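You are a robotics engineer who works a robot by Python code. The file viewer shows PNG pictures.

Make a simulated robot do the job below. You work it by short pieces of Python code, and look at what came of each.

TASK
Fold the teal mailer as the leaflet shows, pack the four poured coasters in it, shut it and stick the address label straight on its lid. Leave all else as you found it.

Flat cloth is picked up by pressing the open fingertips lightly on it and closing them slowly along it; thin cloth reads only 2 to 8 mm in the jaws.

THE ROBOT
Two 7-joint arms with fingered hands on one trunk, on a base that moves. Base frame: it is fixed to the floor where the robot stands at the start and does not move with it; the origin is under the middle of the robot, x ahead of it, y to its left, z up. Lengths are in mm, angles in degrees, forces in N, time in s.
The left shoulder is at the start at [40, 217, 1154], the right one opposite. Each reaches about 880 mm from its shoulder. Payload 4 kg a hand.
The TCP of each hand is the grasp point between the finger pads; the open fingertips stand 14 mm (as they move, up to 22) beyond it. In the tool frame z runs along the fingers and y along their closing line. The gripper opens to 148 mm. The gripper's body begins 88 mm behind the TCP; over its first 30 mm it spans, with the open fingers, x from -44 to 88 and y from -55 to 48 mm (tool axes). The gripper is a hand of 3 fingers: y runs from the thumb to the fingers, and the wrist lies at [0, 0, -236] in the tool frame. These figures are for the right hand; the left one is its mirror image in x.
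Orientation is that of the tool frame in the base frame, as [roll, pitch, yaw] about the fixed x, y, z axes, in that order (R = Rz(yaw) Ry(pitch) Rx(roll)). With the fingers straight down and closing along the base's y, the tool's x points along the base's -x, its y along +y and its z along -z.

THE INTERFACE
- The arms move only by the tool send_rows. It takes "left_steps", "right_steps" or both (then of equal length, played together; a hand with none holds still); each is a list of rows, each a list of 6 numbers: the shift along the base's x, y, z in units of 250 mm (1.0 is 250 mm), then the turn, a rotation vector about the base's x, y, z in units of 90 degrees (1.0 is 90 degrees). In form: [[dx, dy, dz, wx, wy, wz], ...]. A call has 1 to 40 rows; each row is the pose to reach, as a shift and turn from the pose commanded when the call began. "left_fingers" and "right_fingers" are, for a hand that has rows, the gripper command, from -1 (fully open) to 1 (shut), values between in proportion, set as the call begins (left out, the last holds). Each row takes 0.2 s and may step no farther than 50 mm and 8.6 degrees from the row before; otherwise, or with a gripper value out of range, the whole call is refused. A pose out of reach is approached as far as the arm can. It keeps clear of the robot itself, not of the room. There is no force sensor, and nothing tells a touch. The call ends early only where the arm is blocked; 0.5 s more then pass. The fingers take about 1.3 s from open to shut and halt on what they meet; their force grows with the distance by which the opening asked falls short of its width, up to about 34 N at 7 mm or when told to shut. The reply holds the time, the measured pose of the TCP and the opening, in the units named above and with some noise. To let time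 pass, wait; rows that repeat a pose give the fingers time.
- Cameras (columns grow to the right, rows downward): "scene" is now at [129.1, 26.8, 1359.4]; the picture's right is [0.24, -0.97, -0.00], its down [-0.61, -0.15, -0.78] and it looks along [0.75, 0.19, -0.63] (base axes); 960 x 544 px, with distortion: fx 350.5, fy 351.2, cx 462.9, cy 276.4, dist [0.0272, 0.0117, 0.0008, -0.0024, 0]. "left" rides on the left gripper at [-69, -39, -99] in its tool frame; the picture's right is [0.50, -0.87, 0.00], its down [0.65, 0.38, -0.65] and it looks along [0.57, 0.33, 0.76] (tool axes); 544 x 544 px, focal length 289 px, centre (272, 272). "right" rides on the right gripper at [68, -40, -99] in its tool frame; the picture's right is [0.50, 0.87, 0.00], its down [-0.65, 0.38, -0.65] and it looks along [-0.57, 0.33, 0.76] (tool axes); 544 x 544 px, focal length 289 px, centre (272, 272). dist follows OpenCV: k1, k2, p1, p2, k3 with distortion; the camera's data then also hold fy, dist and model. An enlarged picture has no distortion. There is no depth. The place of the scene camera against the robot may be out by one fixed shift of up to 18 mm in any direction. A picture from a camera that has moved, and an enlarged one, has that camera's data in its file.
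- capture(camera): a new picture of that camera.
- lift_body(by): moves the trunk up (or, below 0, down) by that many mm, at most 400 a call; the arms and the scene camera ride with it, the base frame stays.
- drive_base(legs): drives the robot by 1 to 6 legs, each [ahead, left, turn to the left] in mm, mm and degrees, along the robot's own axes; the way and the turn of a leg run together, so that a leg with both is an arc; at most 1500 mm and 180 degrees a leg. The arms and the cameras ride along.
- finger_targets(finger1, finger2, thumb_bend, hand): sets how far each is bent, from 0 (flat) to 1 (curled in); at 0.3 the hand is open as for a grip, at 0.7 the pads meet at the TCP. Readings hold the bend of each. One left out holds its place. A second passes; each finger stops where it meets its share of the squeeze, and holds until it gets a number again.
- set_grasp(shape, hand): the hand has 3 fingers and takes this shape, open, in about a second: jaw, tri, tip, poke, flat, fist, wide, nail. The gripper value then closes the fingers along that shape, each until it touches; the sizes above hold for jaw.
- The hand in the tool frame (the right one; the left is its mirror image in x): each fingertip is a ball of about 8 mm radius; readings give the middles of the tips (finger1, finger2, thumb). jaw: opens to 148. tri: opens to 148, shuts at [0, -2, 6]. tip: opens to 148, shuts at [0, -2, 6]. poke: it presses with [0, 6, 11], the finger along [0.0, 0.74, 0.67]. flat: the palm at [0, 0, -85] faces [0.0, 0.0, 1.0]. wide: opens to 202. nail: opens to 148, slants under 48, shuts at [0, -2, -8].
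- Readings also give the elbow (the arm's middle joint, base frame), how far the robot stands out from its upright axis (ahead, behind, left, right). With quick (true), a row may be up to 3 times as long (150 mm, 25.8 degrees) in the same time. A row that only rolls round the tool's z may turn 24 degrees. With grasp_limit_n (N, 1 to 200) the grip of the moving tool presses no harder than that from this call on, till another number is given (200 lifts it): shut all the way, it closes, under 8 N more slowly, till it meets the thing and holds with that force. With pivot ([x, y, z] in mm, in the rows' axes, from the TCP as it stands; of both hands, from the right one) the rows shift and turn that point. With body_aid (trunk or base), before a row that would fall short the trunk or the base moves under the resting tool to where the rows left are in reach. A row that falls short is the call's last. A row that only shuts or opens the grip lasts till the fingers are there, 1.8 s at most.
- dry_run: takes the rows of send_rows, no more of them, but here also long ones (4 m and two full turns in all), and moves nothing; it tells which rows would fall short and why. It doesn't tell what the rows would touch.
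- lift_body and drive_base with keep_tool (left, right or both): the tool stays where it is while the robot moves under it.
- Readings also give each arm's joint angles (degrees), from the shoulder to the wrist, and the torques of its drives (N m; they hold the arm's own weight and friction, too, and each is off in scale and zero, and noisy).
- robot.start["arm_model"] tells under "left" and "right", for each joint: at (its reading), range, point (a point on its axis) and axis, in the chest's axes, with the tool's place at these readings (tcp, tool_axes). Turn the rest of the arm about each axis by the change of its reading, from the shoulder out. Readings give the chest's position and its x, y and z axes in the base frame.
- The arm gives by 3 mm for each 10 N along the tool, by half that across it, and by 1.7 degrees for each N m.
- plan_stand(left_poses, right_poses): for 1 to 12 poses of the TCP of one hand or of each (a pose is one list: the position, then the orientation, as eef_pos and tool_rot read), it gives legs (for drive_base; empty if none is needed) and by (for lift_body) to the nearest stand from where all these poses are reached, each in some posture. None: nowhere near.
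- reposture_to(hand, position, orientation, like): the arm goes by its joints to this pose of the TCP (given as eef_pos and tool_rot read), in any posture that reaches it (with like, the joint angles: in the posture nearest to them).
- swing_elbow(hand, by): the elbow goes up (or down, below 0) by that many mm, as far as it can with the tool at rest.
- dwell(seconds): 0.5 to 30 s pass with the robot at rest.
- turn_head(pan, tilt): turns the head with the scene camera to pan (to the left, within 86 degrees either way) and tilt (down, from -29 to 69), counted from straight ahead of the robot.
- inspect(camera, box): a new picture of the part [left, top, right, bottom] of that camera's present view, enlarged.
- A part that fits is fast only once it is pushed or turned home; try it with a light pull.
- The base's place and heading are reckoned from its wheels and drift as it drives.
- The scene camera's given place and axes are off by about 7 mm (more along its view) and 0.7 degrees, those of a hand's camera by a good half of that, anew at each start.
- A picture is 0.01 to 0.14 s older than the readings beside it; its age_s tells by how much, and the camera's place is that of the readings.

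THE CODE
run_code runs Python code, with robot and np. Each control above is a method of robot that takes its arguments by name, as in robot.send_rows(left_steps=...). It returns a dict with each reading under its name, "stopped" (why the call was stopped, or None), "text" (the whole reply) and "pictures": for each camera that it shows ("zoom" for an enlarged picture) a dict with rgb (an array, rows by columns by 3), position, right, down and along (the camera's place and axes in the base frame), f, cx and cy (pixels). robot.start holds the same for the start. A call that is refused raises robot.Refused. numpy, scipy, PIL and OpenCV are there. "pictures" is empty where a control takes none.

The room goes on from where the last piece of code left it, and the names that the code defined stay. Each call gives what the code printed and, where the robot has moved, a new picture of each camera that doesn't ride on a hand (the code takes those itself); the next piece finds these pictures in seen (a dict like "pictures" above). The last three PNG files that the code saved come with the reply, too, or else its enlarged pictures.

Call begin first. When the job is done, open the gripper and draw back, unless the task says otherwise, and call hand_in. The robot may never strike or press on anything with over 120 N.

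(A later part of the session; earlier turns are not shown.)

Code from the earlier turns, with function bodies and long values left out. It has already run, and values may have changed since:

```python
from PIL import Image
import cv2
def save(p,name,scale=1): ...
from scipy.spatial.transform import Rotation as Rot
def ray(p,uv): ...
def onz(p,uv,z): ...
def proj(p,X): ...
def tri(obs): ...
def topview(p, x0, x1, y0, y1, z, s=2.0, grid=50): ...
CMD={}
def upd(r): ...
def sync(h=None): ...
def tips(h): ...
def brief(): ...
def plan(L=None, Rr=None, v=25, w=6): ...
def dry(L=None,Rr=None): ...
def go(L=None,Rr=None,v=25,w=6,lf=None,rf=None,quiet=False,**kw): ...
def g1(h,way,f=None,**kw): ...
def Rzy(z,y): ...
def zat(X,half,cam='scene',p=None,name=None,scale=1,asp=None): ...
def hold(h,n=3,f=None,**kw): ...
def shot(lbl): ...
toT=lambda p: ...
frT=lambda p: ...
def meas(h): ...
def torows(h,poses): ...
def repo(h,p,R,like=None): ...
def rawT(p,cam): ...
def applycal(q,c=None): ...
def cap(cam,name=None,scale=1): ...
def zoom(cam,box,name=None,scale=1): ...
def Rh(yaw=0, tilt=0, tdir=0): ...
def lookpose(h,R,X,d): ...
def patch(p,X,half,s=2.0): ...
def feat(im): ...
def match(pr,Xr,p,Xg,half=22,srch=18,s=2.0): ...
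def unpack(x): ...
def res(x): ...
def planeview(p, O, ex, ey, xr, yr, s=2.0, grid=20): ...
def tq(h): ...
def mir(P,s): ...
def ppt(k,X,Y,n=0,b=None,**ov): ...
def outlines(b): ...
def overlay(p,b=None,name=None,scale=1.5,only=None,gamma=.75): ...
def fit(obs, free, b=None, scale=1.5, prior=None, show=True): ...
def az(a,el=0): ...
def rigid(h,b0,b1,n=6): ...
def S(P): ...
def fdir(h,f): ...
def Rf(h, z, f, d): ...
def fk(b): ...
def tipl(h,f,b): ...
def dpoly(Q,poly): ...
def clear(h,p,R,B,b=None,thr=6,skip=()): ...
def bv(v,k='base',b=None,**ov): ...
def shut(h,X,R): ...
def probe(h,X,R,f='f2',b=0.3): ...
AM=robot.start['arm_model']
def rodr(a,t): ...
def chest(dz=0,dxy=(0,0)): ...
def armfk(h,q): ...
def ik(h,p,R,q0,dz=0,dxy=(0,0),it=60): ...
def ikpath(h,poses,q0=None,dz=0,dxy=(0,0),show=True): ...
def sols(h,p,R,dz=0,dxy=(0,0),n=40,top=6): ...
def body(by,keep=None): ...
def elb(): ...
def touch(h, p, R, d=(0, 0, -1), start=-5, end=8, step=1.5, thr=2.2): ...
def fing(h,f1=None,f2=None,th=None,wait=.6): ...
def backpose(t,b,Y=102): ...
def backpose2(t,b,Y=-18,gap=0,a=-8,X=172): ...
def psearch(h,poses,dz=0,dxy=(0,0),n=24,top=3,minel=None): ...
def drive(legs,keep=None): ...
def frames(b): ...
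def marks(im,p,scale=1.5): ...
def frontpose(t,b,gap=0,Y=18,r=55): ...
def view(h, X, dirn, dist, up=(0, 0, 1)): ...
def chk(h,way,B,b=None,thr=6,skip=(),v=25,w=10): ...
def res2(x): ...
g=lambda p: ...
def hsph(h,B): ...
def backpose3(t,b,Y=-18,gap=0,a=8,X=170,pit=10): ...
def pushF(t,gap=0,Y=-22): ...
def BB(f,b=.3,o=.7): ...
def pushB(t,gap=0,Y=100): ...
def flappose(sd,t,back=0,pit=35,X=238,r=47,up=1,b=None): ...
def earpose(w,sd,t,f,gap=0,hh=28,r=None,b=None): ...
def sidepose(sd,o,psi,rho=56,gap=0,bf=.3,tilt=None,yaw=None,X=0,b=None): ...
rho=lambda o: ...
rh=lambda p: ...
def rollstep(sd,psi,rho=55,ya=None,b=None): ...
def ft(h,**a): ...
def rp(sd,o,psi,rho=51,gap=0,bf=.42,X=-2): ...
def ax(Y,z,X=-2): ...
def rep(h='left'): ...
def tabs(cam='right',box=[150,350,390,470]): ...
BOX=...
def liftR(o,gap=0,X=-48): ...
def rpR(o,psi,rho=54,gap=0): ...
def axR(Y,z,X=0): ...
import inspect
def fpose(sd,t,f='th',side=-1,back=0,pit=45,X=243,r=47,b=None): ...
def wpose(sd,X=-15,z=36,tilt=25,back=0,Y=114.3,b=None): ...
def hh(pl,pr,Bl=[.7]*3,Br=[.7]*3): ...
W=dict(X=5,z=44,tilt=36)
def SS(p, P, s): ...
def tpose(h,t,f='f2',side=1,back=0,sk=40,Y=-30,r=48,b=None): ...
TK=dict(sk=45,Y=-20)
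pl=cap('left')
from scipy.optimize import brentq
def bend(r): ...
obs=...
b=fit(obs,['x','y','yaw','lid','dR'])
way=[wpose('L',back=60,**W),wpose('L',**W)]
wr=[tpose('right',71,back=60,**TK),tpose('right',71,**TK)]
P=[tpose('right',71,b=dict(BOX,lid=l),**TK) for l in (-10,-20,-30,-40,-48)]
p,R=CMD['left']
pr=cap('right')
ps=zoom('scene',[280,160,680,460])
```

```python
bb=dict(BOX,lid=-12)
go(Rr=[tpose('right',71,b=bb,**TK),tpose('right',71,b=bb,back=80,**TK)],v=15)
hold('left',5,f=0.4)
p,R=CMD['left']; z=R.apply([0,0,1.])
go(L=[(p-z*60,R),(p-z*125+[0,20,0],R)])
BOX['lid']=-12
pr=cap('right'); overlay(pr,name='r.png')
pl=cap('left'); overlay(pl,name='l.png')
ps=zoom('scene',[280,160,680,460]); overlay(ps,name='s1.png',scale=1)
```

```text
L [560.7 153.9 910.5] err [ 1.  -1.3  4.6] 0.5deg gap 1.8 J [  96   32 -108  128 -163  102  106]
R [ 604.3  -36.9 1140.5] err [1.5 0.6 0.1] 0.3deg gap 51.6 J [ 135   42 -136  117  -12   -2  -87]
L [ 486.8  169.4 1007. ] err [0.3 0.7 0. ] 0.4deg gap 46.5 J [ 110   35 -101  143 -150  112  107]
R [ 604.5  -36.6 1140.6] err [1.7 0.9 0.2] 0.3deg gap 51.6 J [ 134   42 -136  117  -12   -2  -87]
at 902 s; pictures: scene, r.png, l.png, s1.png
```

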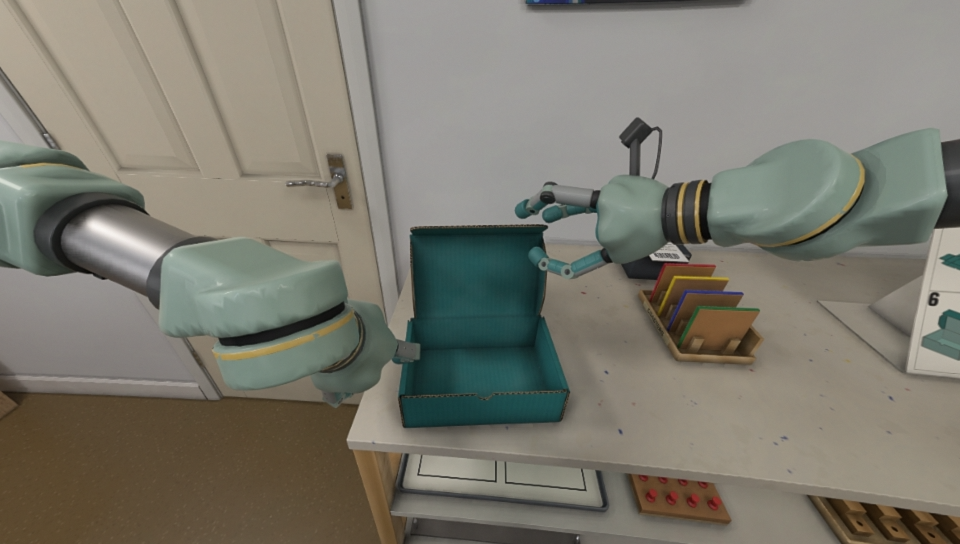

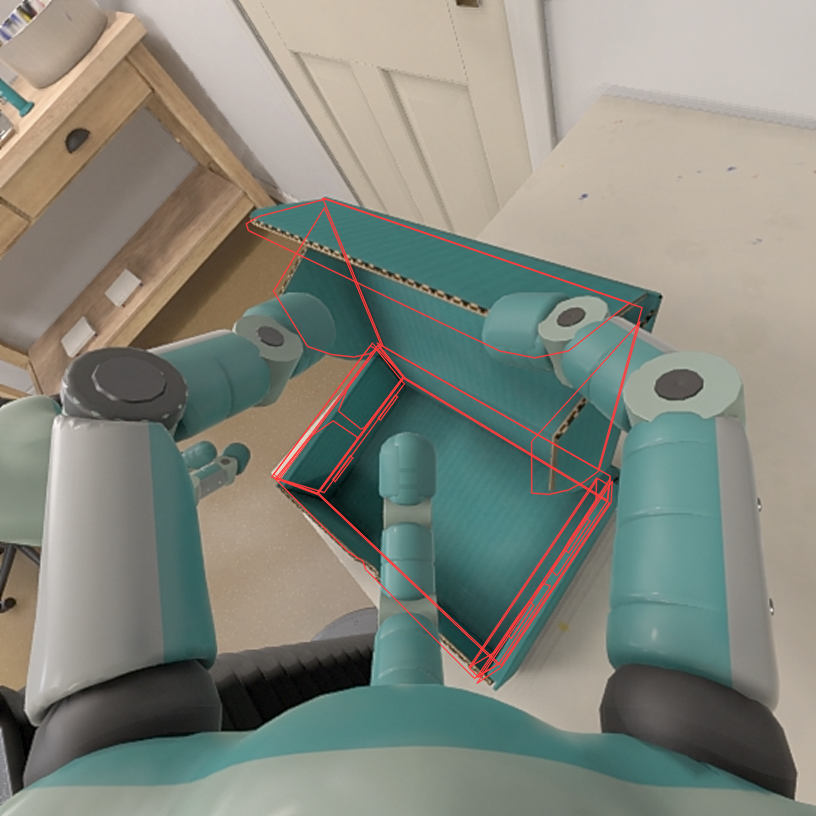

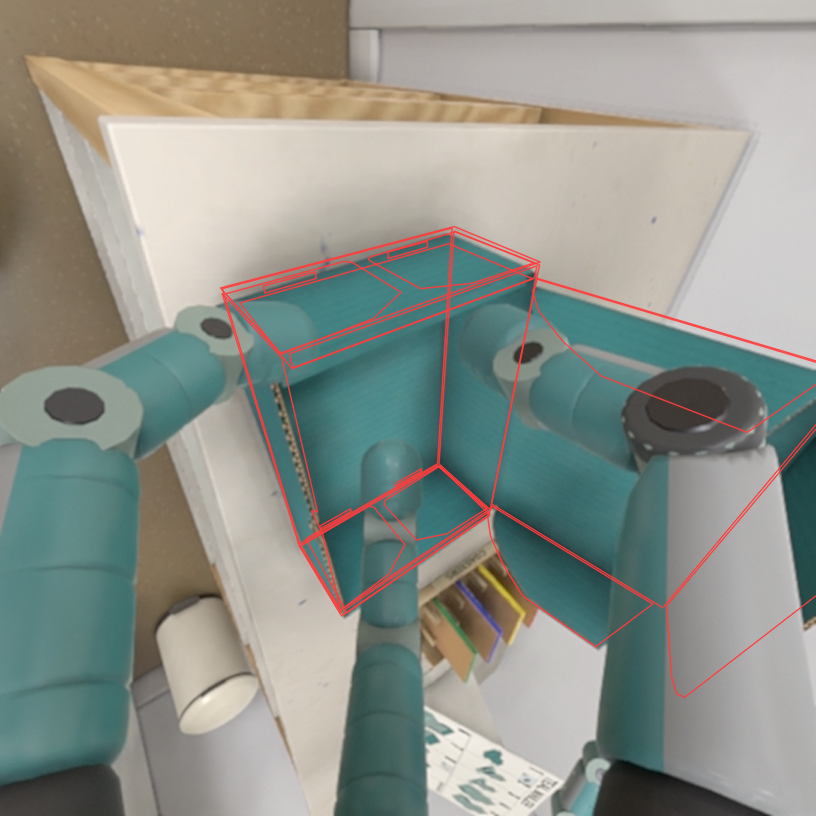

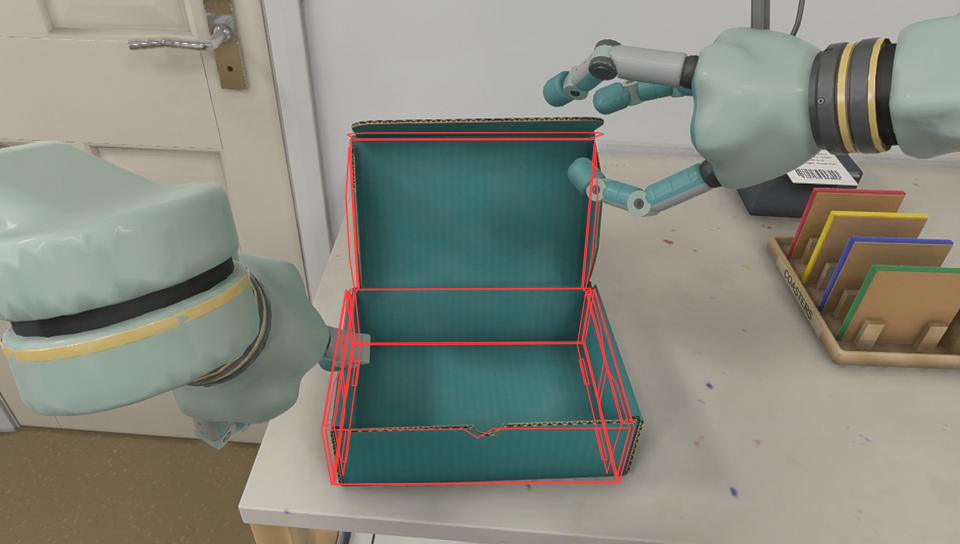

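```python
obs=SS(ps,[('F',-149.4,-115.8,641,419),('F',-138.4,0,485,434),('F',-149.4,115.8,332,431),('lid',296.4,107.3,353,137),('F',-76.7,-115.8,624,477),('F',-76.7,115.8,339,486),('tuck',363,85.3,372,122),('tuck',363,-85.3,584,119)],1)+SS(pl,[('B',148.4,115.8,536,278),('F',-149.4,-115.8,346,614),('dR',267.8,-170.5,600,647),('B',148.4,-115.8,491,512)],1.5)+SS(pr,[('lid',296.4,107.3,324,199),('lid',296.4,-107.3,661,297),('F',-149.4,-115.8,494,685),('F',-149.4,115.8,277,483),('dR',267.8,-170.5,555,437),('dR',212.6,-170.5,552,490),('dL',267.8,170.5,279,293),('tuck',363,85.3,255,223)],1.5)
b=fit(obs,['x','y','yaw','lid','dR','dL','tuck']); BOX.update(b)
p,R=CMD['right']; pl_,Rl=CMD['left']
RH=Rf('right',az(20,-80),'f2',[-1,0,0])
for f in ('f1','f2','th'):
    for d in (-1,1):
        R2=Rf('right',[0,0,-1],f,[d,0,0]); o=ikpath('right',plan(Rr=[(p+[-60,-120,0],R),(np.array([560,-330,1050.]),R2)],v=60,w=20)['right'],show=False); print(f,d,np.round(o[-1][0]),round(max(e for q,e in o)))
```

```text
{'x': 570.6, 'y': 33.0, 'yaw': 6.6, 'lid': -13.2, 'dR': 97.1, 'dL': 95.6, 'tuck': 66.3} res [ 6  5  7  4  1  9  2 10  6  1  2  3  3  2  6  2  1  3  2  6]
f1 -1 [ 136.   42. -144.   88.  -82.   90.   58.] 0
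f1 1 [ 137.   42. -145.   88.  -81.   89. -122.] 0
f2 -1 [ 137.   42. -145.   88.  -81.   89.  -62.] 0
f2 1 [ 139.   41. -145.  126. -112.   67. -170.] 180
th -1 [ 132.   51. -130.   94.  -99.   97. -170.] 45
th 1 [ 137.   42. -145.   88.  -81.   89.   -2.] 0
at 902 s; pictures: none, as the robot has not moved
```

```python
R2=Rf('right',[0,0,-1],'f2',[-1,0,0])
wr=[(p+[-60,-120,0],R),(np.array([580,-370,1070.]),R2)]
print(chk('right',wr,[.55]*3,thr=10),dry(Rr=wr))
go(Rr=wr,w=8)
RL=Rf('left',[0,0,-1],'f2',[0,-1,0])
wl=[(pl_+[-30,20,40],Rl),(np.array([450,260,1060.]),RL)]
print(chk('left',wl,[.55]*3,thr=10),dry(L=wl))
go(L=wl,w=8)
pr0=cap('right'); save(pr0['rgb'],'r.png',1.5) if 'scale' in inspect.signature(save).parameters else save(pr0['rgb'],'r.png')
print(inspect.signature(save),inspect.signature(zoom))
```

```text
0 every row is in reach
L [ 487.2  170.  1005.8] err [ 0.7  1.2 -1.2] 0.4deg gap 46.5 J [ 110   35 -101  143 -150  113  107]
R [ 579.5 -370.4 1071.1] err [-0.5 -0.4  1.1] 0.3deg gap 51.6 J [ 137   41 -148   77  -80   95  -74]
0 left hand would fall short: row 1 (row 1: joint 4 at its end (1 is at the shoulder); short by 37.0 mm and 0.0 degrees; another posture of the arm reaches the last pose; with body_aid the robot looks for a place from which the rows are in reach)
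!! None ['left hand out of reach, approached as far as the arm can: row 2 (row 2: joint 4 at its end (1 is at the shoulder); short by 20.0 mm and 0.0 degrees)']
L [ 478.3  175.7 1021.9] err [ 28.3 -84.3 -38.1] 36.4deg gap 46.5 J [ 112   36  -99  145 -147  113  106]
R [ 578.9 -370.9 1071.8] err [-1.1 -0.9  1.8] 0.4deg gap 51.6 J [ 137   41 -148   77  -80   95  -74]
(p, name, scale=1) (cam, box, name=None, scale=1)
at 907 s; pictures: scene, r.png
```

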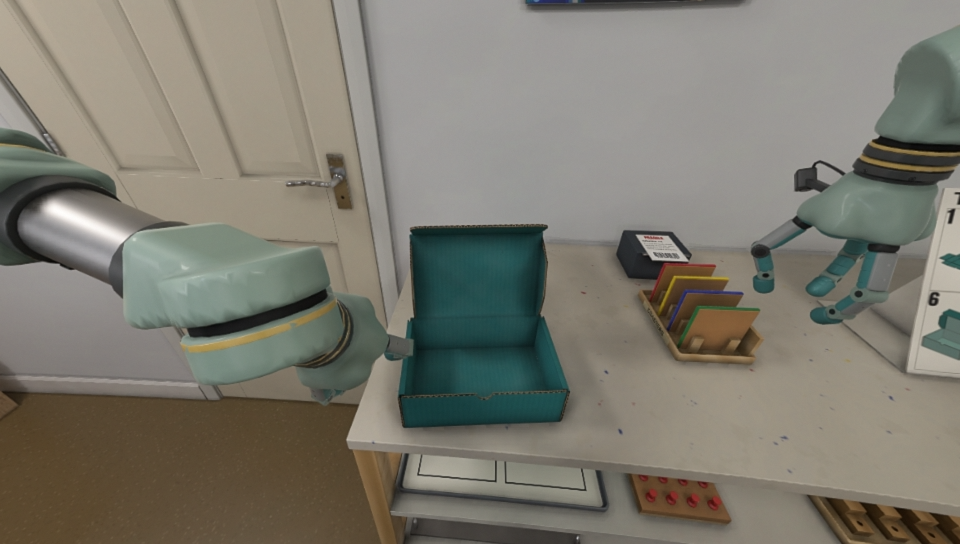

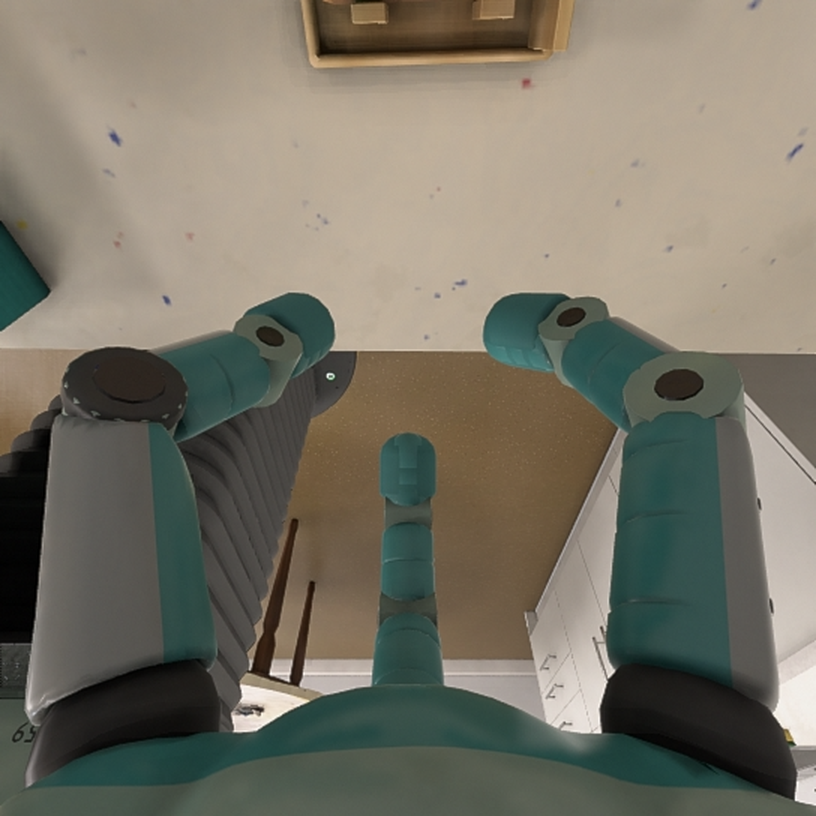

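```python
wl=[(np.array([480,230,1060.]),RL)]
n=chk('left',wl,[.55]*3,thr=10); d=dry(L=wl); print(n,d)
if 'every' in d and n==0:
    go(L=wl,w=8)
    drive([[88,-135,0],[0,0,20]],keep='both')
    upd(robot.turn_head(pan=-25,tilt=42))
    ps=cap('scene'); overlay(ps,name='s1.png',scale=1)
```

```text
0 every row is in reach
L [ 479.9  231.2 1059. ] err [-0.1  1.2 -1. ] 0.6deg gap 46.5 J [ 114   44  -96  112 -108  115   60]
R [ 579.5 -370.6 1071.5] err [-0.5 -0.6  1.5] 0.4deg gap 51.6 J [ 137   41 -148   77  -80   95  -74]
None [] [ 136.8 -103.8    0. ] 19.900000000000002
L [ 479.   230.9 1058.2] err [-1.   0.9 -1.8] 0.7deg gap 46.5 J [ 115   43  -97  111 -107  114   40]
R [ 579.9 -369.5 1071.9] err [-0.1  0.5  1.9] 0.3deg gap 51.6 J [ 167   72 -148  123 -104  117  -38]
at 917 s; pictures: scene, s1.png
```

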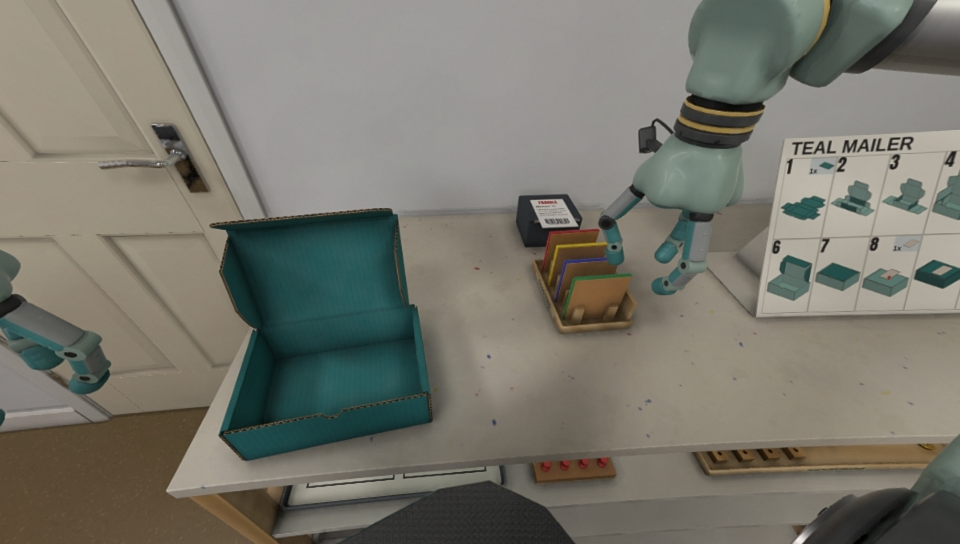

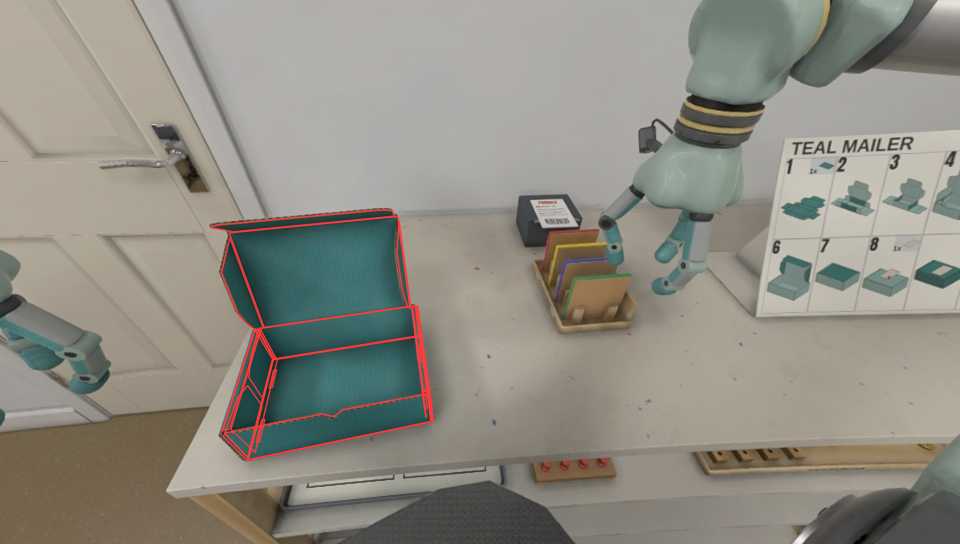

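```python
wr=[(np.array([740,-383,1040.]),R2)]
print(chk('right',wr,[.55]*3,thr=10),dry(Rr=wr))
go(Rr=wr); hold('right',2)
pr1=cap('right'); save(pr1,'r.png',1.5)
ps1=zoom('scene',[500,215,680,345]); save(ps1,'s1.png')
pz1=zoom('right',[160,130,390,360]); save(pz1,'z.png',1.5)
print(ps1['rgb'].shape,pz1['rgb'].shape)
```

```text
0 every row is in reach
L [ 479.1  230.9 1058. ] err [-0.9  0.9 -2. ] 0.7deg gap 46.5 J [ 115   43  -97  111 -107  114   40]
R [ 740.4 -382.8 1040.4] err [0.4 0.2 0.4] 0.4deg gap 51.6 J [ 130   63 -124   88 -110  113  -58]
(544, 960, 3) (544, 544, 3)
at 920 s; pictures: scene, r.png, s1.png, z.png
```

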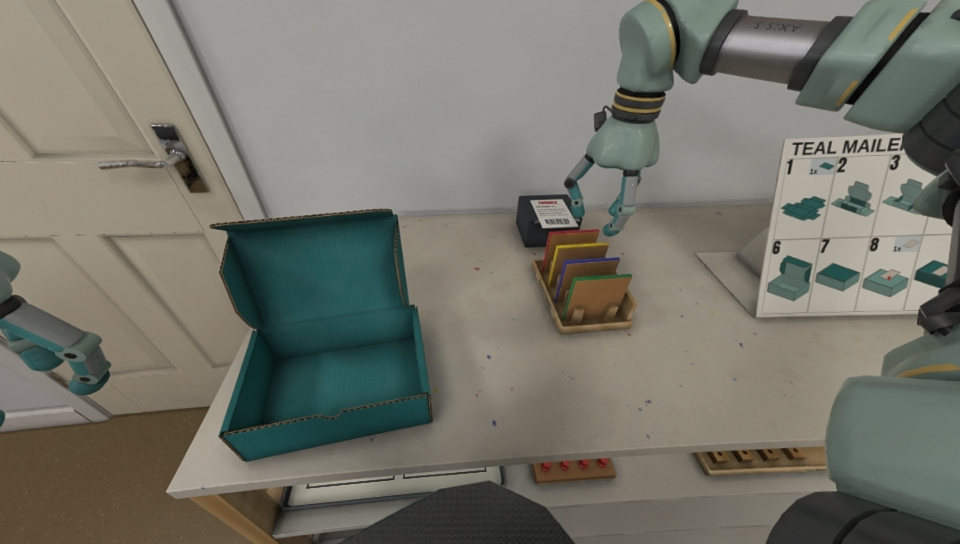

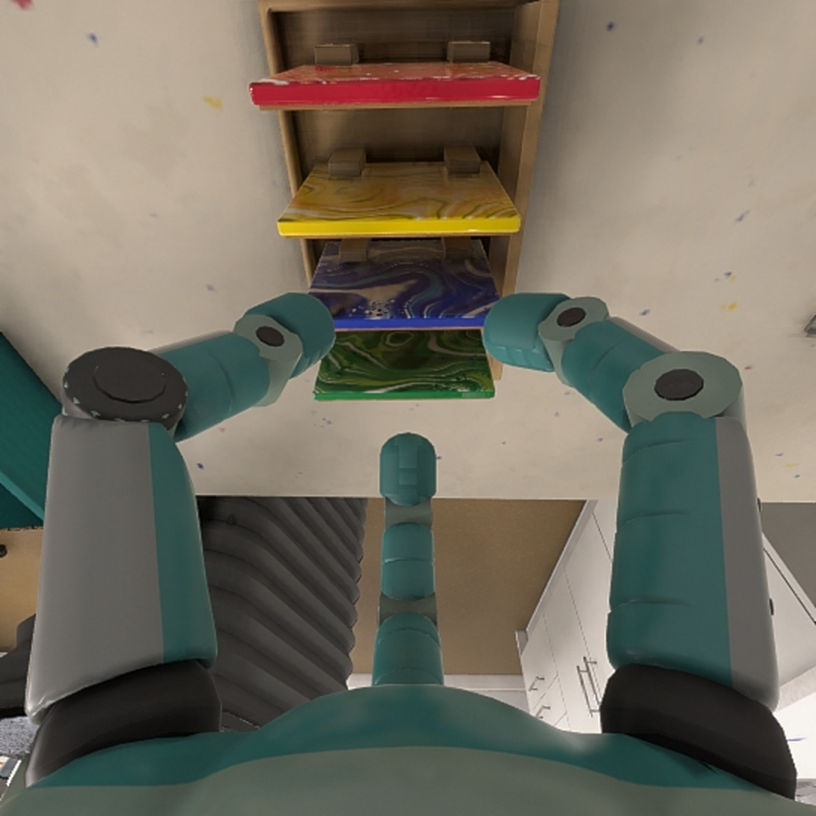

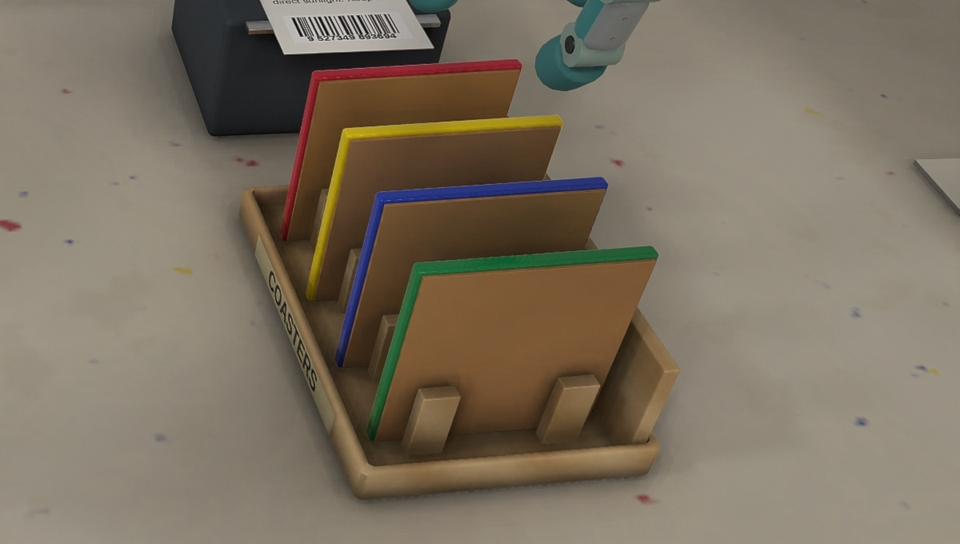

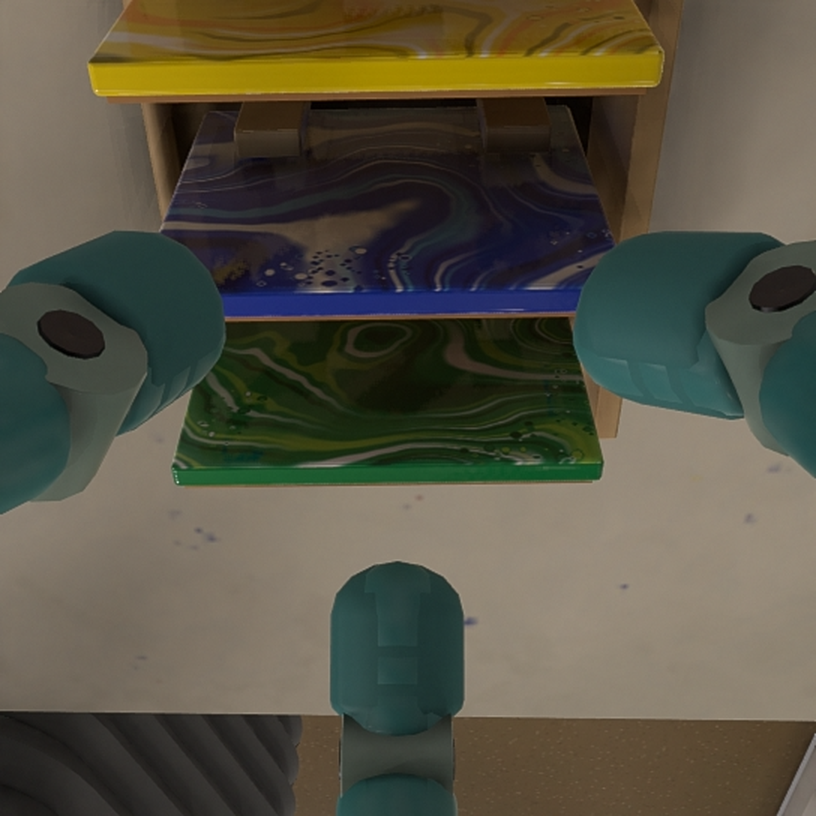

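```python
def U(u,v,s=1.5): return ((u+.5)/s-.5,(v+.5)/s-.5)
C={}
for k,(a,b_,c,d) in dict(red=((251,94),(539,87),(314,75),(520,65)),yellow=((278,228),(520,225),(344,134),(561,121)),green=((314,395),(494,393),(414,268),(656,253))).items():
    L_,e1=tri([(pr1,U(*a)),(ps1,c)]); R_,e2=tri([(pr1,U(*b_)),(ps1,d)])
    print(k,L_,R_,e1,e2,np.linalg.norm(L_-R_),np.degrees(np.arctan2(*(L_-R_)[[0,1]]))); C[k]=(L_+R_)/2
zt=np.mean([c[2] for c in C.values()])
print(onz(ps1,(377,198),zt),onz(ps1,(606,183),zt),onz(pr1,U(410,323),zt))
for uv in ((371,438),(338,365),(309,298),(284,238)):
    o,d=ray(ps1,uv); t=(-334-o[1])/d[1]; print(o+t*d)
print(onz(pr1,U(400,78),zt),onz(pr1,U(400,103),zt),onz(pr1,U(400,107),zt))
```

```text
red [ 807.2 -328.4  962.8] [ 809.9 -426.6  961.2] [0.2, 0.2] [0.3, 0.3] 98.2568636062714 -1.5310368147808167
yellow [ 762.6 -329.2  962.7] [ 764.7 -427.6  962.5] [0.1, 0.1] [0.6, 0.6] 98.4082040598613 -1.2048785800227977
green [ 675.2 -331.7  963.3] [ 676.7 -429.5  962.8] [0.7, 0.7] [0.2, 0.2] 97.76623478072113 -0.8895309659876034
[ 719.2 -330.2  962.5] [ 721.  -428.3  962.5] [ 718.9 -383.8  962.5]
[ 675.5 -334.   863.8]
[ 723.3 -334.   860. ]
[ 771.  -334.   857.4]
[ 817.1 -334.   855.9]
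[ 811.9 -379.5  962.5] [ 805.  -379.4  962.5] [ 803.9 -379.4  962.5]
at 920 s; pictures: none, as the robot has not moved
```

```python
CX=dict(green=(675.6,-380.8),blue=(719.6,-379.6),yellow=(763.4,-378.6),red=(808.0,-377.6)); CZ=915.0
def cframe(u,n):
    u=np.array(u,float);n=np.array(n,float); return Rot.from_matrix(np.c_[u,np.cross(n,u),n])
def cflat(A): return cframe(-az(A,0),[0,0,1])     # +u edge points against azimuth A
RCK=cframe([0,0,1],az(1.2,0))
def rgrip(c,Rc,back=0,dep=25,f='f2'):
    u,w,n=Rc.as_matrix().T; R=Rf('right',-u,f,-n)
    return np.array(c)+u*(50-dep+back)-R.apply(np.array([0,0,6.])+4*fdir('right',f)),R
def lgrip(c,Rc,back=0,off=5,dz=-1):
    u,w,n=Rc.as_matrix().T; R=Rf('left',-n,'f2',-u)
    return np.array(c)-u*off+n*(back+dz)-R.apply([0,0,6.]),R
print(az(75,0))
H=np.array([560,-230,975.])
for A in (60,75,90):
    Rc=cflat(A); c=np.array([*CX['green'],CZ])
    print(A,hh(lgrip(H,Rc),rgrip(H,Rc),[.3]*3,[.66]*3),hh(lgrip(H,Rc),rgrip(H,Rc),[.38]*3,[.55]*3),hh(lgrip(H,Rc),rgrip(H,Rc,f='th'),[.3]*3,[.66]*3))
    wr=[rgrip(c,RCK,back=70),rgrip(c,RCK),rgrip(c+[0,0,130],RCK),rgrip(H+[30,-40,70],Rc),rgrip(H,Rc)]
    print('  R',dry(Rr=wr)); o=ikpath('right',plan(Rr=wr,v=60,w=20)['right'],show=False); print('  ',np.round(o[-1][0]),round(max(e for q,e in o)))
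    B_=ppt('base',-15,0,5.4); Rb=cflat(BOX['yaw'])
    wl=[(np.array([470,0,1080.]),RL),lgrip(H,Rc,back=70),lgrip(H,Rc),lgrip([500,-120,1010],cflat(40)),lgrip(B_+[-40,0,140],Rb),lgrip(B_+[0,0,140],Rb),lgrip(B_,Rb)]
    print('  L',dry(L=wl)); o=ikpath('left',plan(L=wl,v=60,w=20)['left'],show=False); print('  ',[int(q[6]) for q,e in o],round(max(e for q,e in o)))
```

```text
[0.3 1.  0. ]
60 (23, 'f1m', 'f1m') (5, 'f1m', 'f1d') (23, 'f1m', 'f2m')
  R every row is in reach
   [ 141.  145. -144.  138.  -76.   43. -131.] 0
  L left hand would fall short: row 4, 5, 6 (row 4: joint 2, 7 at its end (1 is at the shoulder); short by 43.0 mm and 27.0 degrees; another posture of the arm reaches the last pose; with body_aid the robot looks for a place from which the rows are in reach)
code28:27: RuntimeWarning: divide by zero encountered in scalar divide
  dq*=min(1,15/np.abs(dq).max()); q=np.clip(q+dq,lim[:,0]+2,lim[:,1]-2)
   [49, 59, 67, 74, 93, 112, 129, 147, 163, 169, 170, 170, 170, 170, 170, 170, 170, 165, 153, 140, 135, 136, 138, 138] 113
75 (23, 'thm', 'thm') (5, 'thm', 'thd') (23, 'thm', 'f1m')
  R every row is in reach
   [ 153.  143. -144.  126.  -74.   69. -143.] 0
  L left hand would fall short: row 4, 5, 6 (row 4: joint 2, 5, 7 at its end (1 is at the shoulder); short by 50.0 mm and 33.0 degrees; another posture of the arm reaches the last pose; with body_aid the robot looks for a place from which the rows are in reach)
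   [49, 59, 67, 74, 93, 111, 128, 146, 162, 169, 170, 170, 170, 170, 170, 170, 170, 170, 165, 153, 140, 135, 136, 138, 138] 154
90 (23, 'f1m', 'f1m') (5, 'f1m', 'f1d') (23, 'f1m', 'f2m')
  R every row is in reach
   [ 168.  144. -145.  115.  -83.   98. -151.] 10
  L left hand would fall short: row 4, 5, 6 (row 4: the arm would meet the robot's body; short by 21.0 mm and 78.0 degrees; another posture of the arm reaches the last pose; with body_aid the robot looks for a place from which the rows are in reach)
   [49, 59, 67, 74, 94, 114, 133, 152, 170, 169, 170, 170, 170, 170, 170, 170, 170, 170, 165, 153, 140, 135, 136, 138, 138] 203
at 920 s; pictures: scene
```

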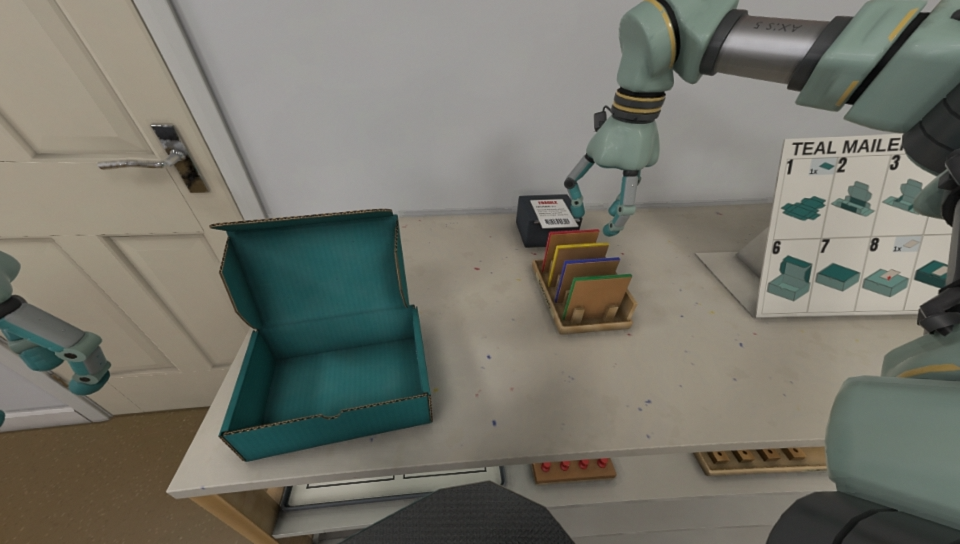

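```python
def lgrip(c,Rc,back=0,off=5,dz=-1,f='th'):
    u,w,n=Rc.as_matrix().T; R=Rf('left',-n,f,-u)
    return np.array(c)-u*off+n*(back+dz)-R.apply([0,0,6.]),R
for f in ('th','f1'):
  for H,A in (((600,-200,975.),60),((610,-200,975.),75)):
    H=np.array(H); Rc=cflat(A)
    wr=[rgrip(c,RCK,back=70),rgrip(c,RCK),rgrip(c+[0,0,130],RCK),rgrip(H+[20,-40,70],Rc),rgrip(H,Rc)]
    o=ikpath('right',plan(Rr=wr,v=60,w=20)['right'],show=False); print(f,H,A,' R ',np.round(o[-1][0]),round(max(e for q,e in o)),dry(Rr=wr))
    B_=ppt('base',-15,0,5.4); Rb=cflat(BOX['yaw'])
    lg=lambda *a,**k: lgrip(*a,f=f,**k)
    wl=[(np.array([470,0,1080.]),RL),lg(H,Rc,back=70),lg(H,Rc),lg([500,-120,1010],cflat(40)),lg(B_+[-40,0,140],Rb),lg(B_+[0,0,140],Rb),lg(B_,Rb)]
    print('  L',dry(L=wl)); o=ikpath('left',plan(L=wl,v=60,w=20)['left'],show=False); print('  ',[int(q[6]) for q,e in o],round(max(e for q,e in o)),min(int(q[3]) for q,e in o))
    print('  ',clear('left',*lg(B_,Rb),[.35]*3,thr=25,skip=('base','table')),'| cam',np.round(lg(B_,Rb)[1].apply(fdir('left','cam')),2))
    print('  ',clear('left',*lg(H,Rc),[.3]*3,thr=25),'|',clear('right',*rgrip(H,Rc),[.55]*3,thr=40),hh(lg(H,Rc),rgrip(H,Rc),[.38]*3,[.62]*3))
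```

```text
th [ 600. -200.  975.] 60  R  [ 153.  145. -145.  137.  -91.   52. -118.] 26 right hand would fall short: row 6 (row 6: joint 2, 3 at its end (1 is at the shoulder); short by 22.0 mm and 0.0 degrees; another posture of the arm reaches the last pose; with body_aid the robot looks for a place from which the rows are in reach)
  L left hand would fall short: row 2, 3 (row 2: joint 2 at its end (1 is at the shoulder); short by 14.0 mm and 1.0 degrees; another posture of the arm reaches the last pose; with body_aid the robot looks for a place from which the rows are in reach)
   [49, 59, 67, 74, 80, 84, 85, 90, 91, 94, 89, 89, 88, 74, 60, 43, 36, 40, 42, 44] 24 62
   base/f1m:20 base/f1d:4 base/f1T:-2 base/f2m:20 base/f2d:4 base/f2T:-2 base/thm:20 base/thd:4 base/thT:-2 F/f1m:22 F/f1d:22 F/f1T:22 F/f2m:22 F/f2d:22 F/f2T:22 B/thp:20 B/thm:8 B/thd:6 B/thT:6 lid/thp:22 lid/thm:21 dL/cam:13 table/f1m:22 table/f1d:7 table/f1T:1 table/f2m:22 table/f2d:7 table/f2T:1 table/thm:22 table/thd:7 table/thT:1 | cam [0.4 0.9 0. ]
    |  (14, 'f2m', 'f1m')
th [ 610. -200.  975.] 75  R  [ 168.  145. -145.  123.  -88.   80. -134.] 29 right hand would fall short: row 6 (row 6: joint 1, 3 at its end (1 is at the shoulder); short by 52.0 mm and 0.0 degrees; another posture of the arm reaches the last pose; with body_aid the robot looks for a place from which the rows are in reach)
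  L left hand would fall short: row 2, 3 (row 2: joint 2 at its end (1 is at the shoulder); short by 20.0 mm and 4.0 degrees; another posture of the arm reaches the last pose; with body_aid the robot looks for a place from which the rows are in reach)
   [49, 59, 67, 74, 81, 87, 92, 95, 104, 105, 107, 98, 94, 89, 75, 60, 44, 37, 40, 43, 44] 29 61
   base/f1m:20 base/f1d:4 base/f1T:-2 base/f2m:20 base/f2d:4 base/f2T:-2 base/thm:20 base/thd:4 base/thT:-2 F/f1m:22 F/f1d:22 F/f1T:22 F/f2m:22 F/f2d:22 F/f2T:22 B/thp:20 B/thm:8 B/thd:6 B/thT:6 lid/thp:22 lid/thm:21 dL/cam:13 table/f1m:22 table/f1d:7 table/f1T:1 table/f2m:22 table/f2d:7 table/f2T:1 table/thm:22 table/thd:7 table/thT:1 | cam [0.4 0.9 0. ]
    | rack/f1p:27 rack/f1m:38 rack/palm:22 (14, 'f1m', 'thm')
f1 [ 600. -200.  975.] 60  R  [ 153.  145. -145.  137.  -91.   52. -118.] 26 right hand would fall short: row 6 (row 6: joint 2, 3 at its end (1 is at the shoulder); short by 22.0 mm and 0.0 degrees; another posture of the arm reaches the last pose; with body_aid the robot looks for a place from which the rows are in reach)
  L left hand would fall short: row 3, 4 (row 3: joint 2 at its end (1 is at the shoulder); short by 18.0 mm and 7.0 degrees; another posture of the arm reaches the last pose; with body_aid the robot looks for a place from which the rows are in reach)
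   [49, 59, 67, 74, 55, 35, 14, -9, -29, -27, -26, -30, -30, -31, -45, -60, -76, -83, -80, -77, -76] 26 63
   base/f1m:20 base/f1d:4 base/f1T:-2 base/f2m:20 base/f2d:4 base/f2T:-2 base/thm:20 base/thd:4 base/thT:-2 F/f2m:22 F/f2d:22 F/f2T:22 F/thm:22 F/thd:22 F/thT:22 B/f1p:20 B/f1m:8 B/f1d:6 B/f1T:6 lid/f1p:22 lid/f1m:21 dR/cam:12 table/f1m:22 table/f1d:7 table/f1T:1 table/f2m:22 table/f2d:7 table/f2T:1 table/thm:22 table/thd:7 table/thT:1 | cam [ 0.6 -0.8  0. ]
    |  (14, 'f2m', 'thm')
f1 [ 610. -200.  975.] 75  R  [ 168.  145. -145.  123.  -88.   80. -134.] 29 right hand would fall short: row 6 (row 6: joint 1, 3 at its end (1 is at the shoulder); short by 52.0 mm and 0.0 degrees; another posture of the arm reaches the last pose; with body_aid the robot looks for a place from which the rows are in reach)
  L left hand would fall short: row 3, 4 (row 3: joint 2 at its end (1 is at the shoulder); short by 18.0 mm and 6.0 degrees; another posture of the arm reaches the last pose; with body_aid the robot looks for a place from which the rows are in reach)
   [49, 59, 67, 74, 58, 40, 21, 0, -16, -13, -13, -22, -26, -32, -45, -60, -76, -83, -80, -78, -76] 29 61
   base/f1m:20 base/f1d:4 base/f1T:-2 base/f2m:20 base/f2d:4 base/f2T:-2 base/thm:20 base/thd:4 base/thT:-2 F/f2m:22 F/f2d:22 F/f2T:22 F/thm:22 F/thd:22 F/thT:22 B/f1p:20 B/f1m:8 B/f1d:6 B/f1T:6 lid/f1p:22 lid/f1m:21 dR/cam:12 table/f1m:22 table/f1d:7 table/f1T:1 table/f2m:22 table/f2d:7 table/f2T:1 table/thm:22 table/thd:7 table/thT:1 | cam [ 0.6 -0.8  0. ]
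    | rack/f1p:27 rack/f1m:38 rack/palm:22 (14, 'f2m', 'thm')
at 920 s; pictures: scene
```

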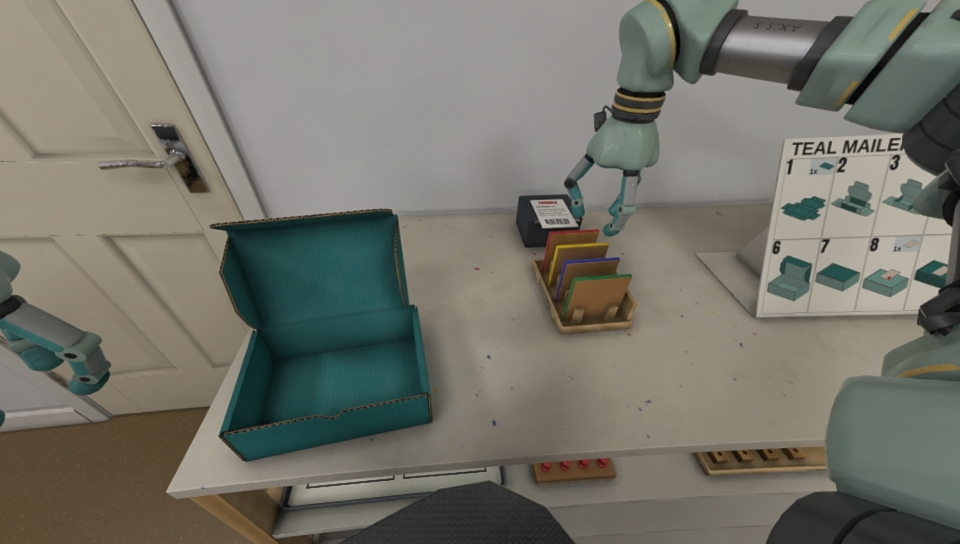

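```python
def cinc(A,inc): return cframe(-az(A,-inc),az(A,90-inc))
lim={h:np.array(AM[h]['range'],float) for h in AM}
def marg(h,o): return round(min(np.minimum(q-lim[h][:,0],lim[h][:,1]-q).min()-e for q,e in o))
for f in ('th','f1'):
  for H,A,inc in (((600,-210,965.),90,40),((600,-210,965.),75,45),((570,-200,965.),90,30)):
    H=np.array(H); Rc=cinc(A,inc)
    wr=[rgrip(c,RCK,back=70),rgrip(c,RCK),rgrip(c+[0,0,130],RCK),rgrip(H+[20,-40,70],Rc),rgrip(H,Rc),rgrip(H,Rc,back=70)]
    o=ikpath('right',plan(Rr=wr,v=60,w=20)['right'],show=False); print(f,H,A,inc,' R ',np.round(o[-1][0]),marg('right',o[-4:]),dry(Rr=wr)[:110])
    lg=lambda *a,**k: lgrip(*a,f=f,**k)
    wl=[(np.array([470,50,1080.]),RL),lg(H,Rc,back=70),lg(H,Rc),lg([500,-120,1010],cflat(40)),lg(B_+[-40,0,140],Rb),lg(B_+[0,0,140],Rb),lg(B_,Rb)]
    print('  L',dry(L=wl)[:110]); o=ikpath('left',plan(L=wl,v=60,w=20)['left'],show=False); print('  ',[int(q[6]) for q,e in o],marg('left',o))
    print('  ',clear('left',*lg(H,Rc),[.3]*3,thr=25),'|',clear('left',*lg(H,Rc,back=70),[.3]*3,thr=25),'|',clear('right',*rgrip(H,Rc),[.55]*3,thr=40))
```

```text
th [ 600. -210.  965.] 90 40  R  [ 129.   94. -120.  118.  -73.   76. -132.] 21 every row is in reach
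  L every row is in reach
   [47, 55, 62, 68, 78, 89, 101, 113, 127, 128, 129, 118, 108, 99, 91, 77, 62, 45, 38, 42, 45, 47] 16
   tuck/wrist:8 dR/wrist:18 | tuck/palm:20 tuck/wrist:16 oR/thd:24 oR/thT:21 sR/thd:24 sR/thT:21 dR/thp:13 dR/thm:13 dR/palm:6 | rack/f2p:38 rack/f2m:38
th [ 600. -210.  965.] 75 45  R  [ 133.   98. -116.  132.  -89.   75. -101.] 10 every row is in reach
  L every row is in reach
   [47, 55, 62, 68, 73, 79, 84, 90, 96, 98, 100, 97, 94, 91, 77, 62, 45, 38, 42, 45, 47] 15
   lid/wrist:25 tuck/wrist:-32 dR/palm:18 dR/wrist:-5 | tuck/palm:-8 tuck/wrist:-29 eBR/thT:24 oR/thd:19 oR/thT:18 sR/thd:19 sR/thT:19 dR/thp:-3 dR/thm:6 dR/thd:20 dR/palm:-11 dR/wrist:24 | 
th [ 570. -200.  965.] 90 30  R  [ 133.  104. -127.  122.  -67.   72. -138.] 9 every row is in reach
  L every row is in reach
   [47, 55, 62, 68, 83, 99, 116, 133, 135, 136, 119, 104, 91, 77, 62, 45, 38, 42, 45, 47] 16
   oR/thm:22 oR/thd:22 sR/thm:22 sR/thd:24 |  | 
f1 [ 600. -210.  965.] 90 40  R  [ 129.   94. -120.  118.  -73.   76. -132.] 21 every row is in reach
  L every row is in reach
   [47, 55, 62, 68, 62, 53, 42, 27, 8, 10, 11, 0, -10, -19, -27, -41, -56, -73, -80, -76, -73, -71] 16
   lid/cam:21 tuck/wrist:8 dR/wrist:18 dR/cam:19 | lid/cam:7 tuck/palm:20 tuck/wrist:16 tuck/cam:1 oR/f1d:24 oR/f1T:21 sR/f1d:24 sR/f1T:21 dR/f1p:13 dR/f1m:13 dR/palm:6 dR/cam:-9 | rack/f2p:38 rack/f2m:38
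f1 [ 600. -210.  965.] 75 45  R  [ 133.   98. -116.  132.  -89.   75. -101.] 10 every row is in reach
  L every row is in reach
   [47, 55, 62, 68, 58, 45, 27, 4, -23, -20, -18, -22, -25, -27, -41, -56, -73, -80, -76, -73, -71] 16
   lid/wrist:25 tuck/wrist:-32 dR/palm:18 dR/wrist:-5 | lid/cam:-1 tuck/palm:-8 tuck/wrist:-29 tuck/cam:7 eBR/f1T:24 oR/f1d:19 oR/f1T:18 sR/f1d:19 sR/f1T:19 dR/f1p:-3 dR/f1m:6 dR/f1d:20 dR/palm:-11 dR/wrist:24 dR/cam:-1 | 
f1 [ 570. -200.  965.] 90 30  R  [ 133.  104. -127.  122.  -67.   72. -138.] 9 every row is in reach
  L every row is in reach
   [47, 55, 62, 68, 60, 49, 34, 15, 17, 18, 1, -14, -27, -41, -56, -73, -80, -76, -73, -70] 15
   oR/f1m:22 oR/f1d:22 sR/f1m:22 sR/f1d:24 dR/cam:21 | tuck/cam:3 dR/cam:15 |
at 920 s; pictures: scene
```

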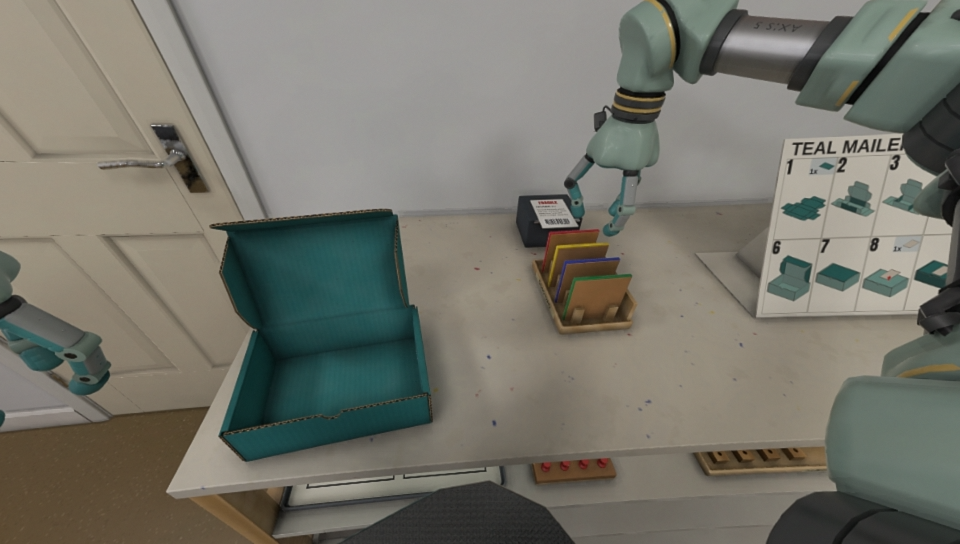

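```python
H=np.array([555,-218,950.]); RC=cinc(90,36)
hold('right',3,f=0.42)
c=np.array([*CX['green'],CZ])
go(Rr=[rgrip(c,RCK,back=70)])
go(Rr=[rgrip(c,RCK,back=38)],v=12)
def cov(p,c,Rc,name,scale=1.5):
    im=np.array(Image.fromarray(p['rgb']).resize((int(p['rgb'].shape[1]*scale),int(p['rgb'].shape[0]*scale)),Image.LANCZOS))
    for n in (-4,4):
        Q=np.array([c+Rc.apply([a*50,b*50,n]) for a,b in ((1,1),(1,-1),(-1,-1),(-1,1))])
        uv=(proj(p,Q)+.5)*scale-.5
        cv2.polylines(im,[np.round(uv*16).astype(np.int32)],True,(255,255,255) if n>0 else (255,0,255),1,cv2.LINE_AA,4)
    Image.fromarray(im).save(name)
pr=cap('right'); cov(pr,c,RCK,'r.png')
```

```text
L [ 478.8  230.7 1058.4] err [-1.2  0.7 -1.6] 0.7deg gap 46.5 J [ 115   43  -97  111 -107  114   40]
R [ 678.2 -381.9 1017.4] err [-1.4 -1.2  1.4] 0.3deg gap 43.2 J [ 132   72 -124  105 -114  114  -49]
L [ 479.2  230.8 1058.1] err [-0.8  0.8 -1.9] 0.7deg gap 46.5 J [ 115   43  -97  111 -107  114   40]
R [ 678.8 -381.1  985.4] err [-0.8 -0.4  1.4] 0.2deg gap 43.2 J [ 128   73 -124  106 -114  109  -46]
at 923 s; pictures: scene, r.png
```

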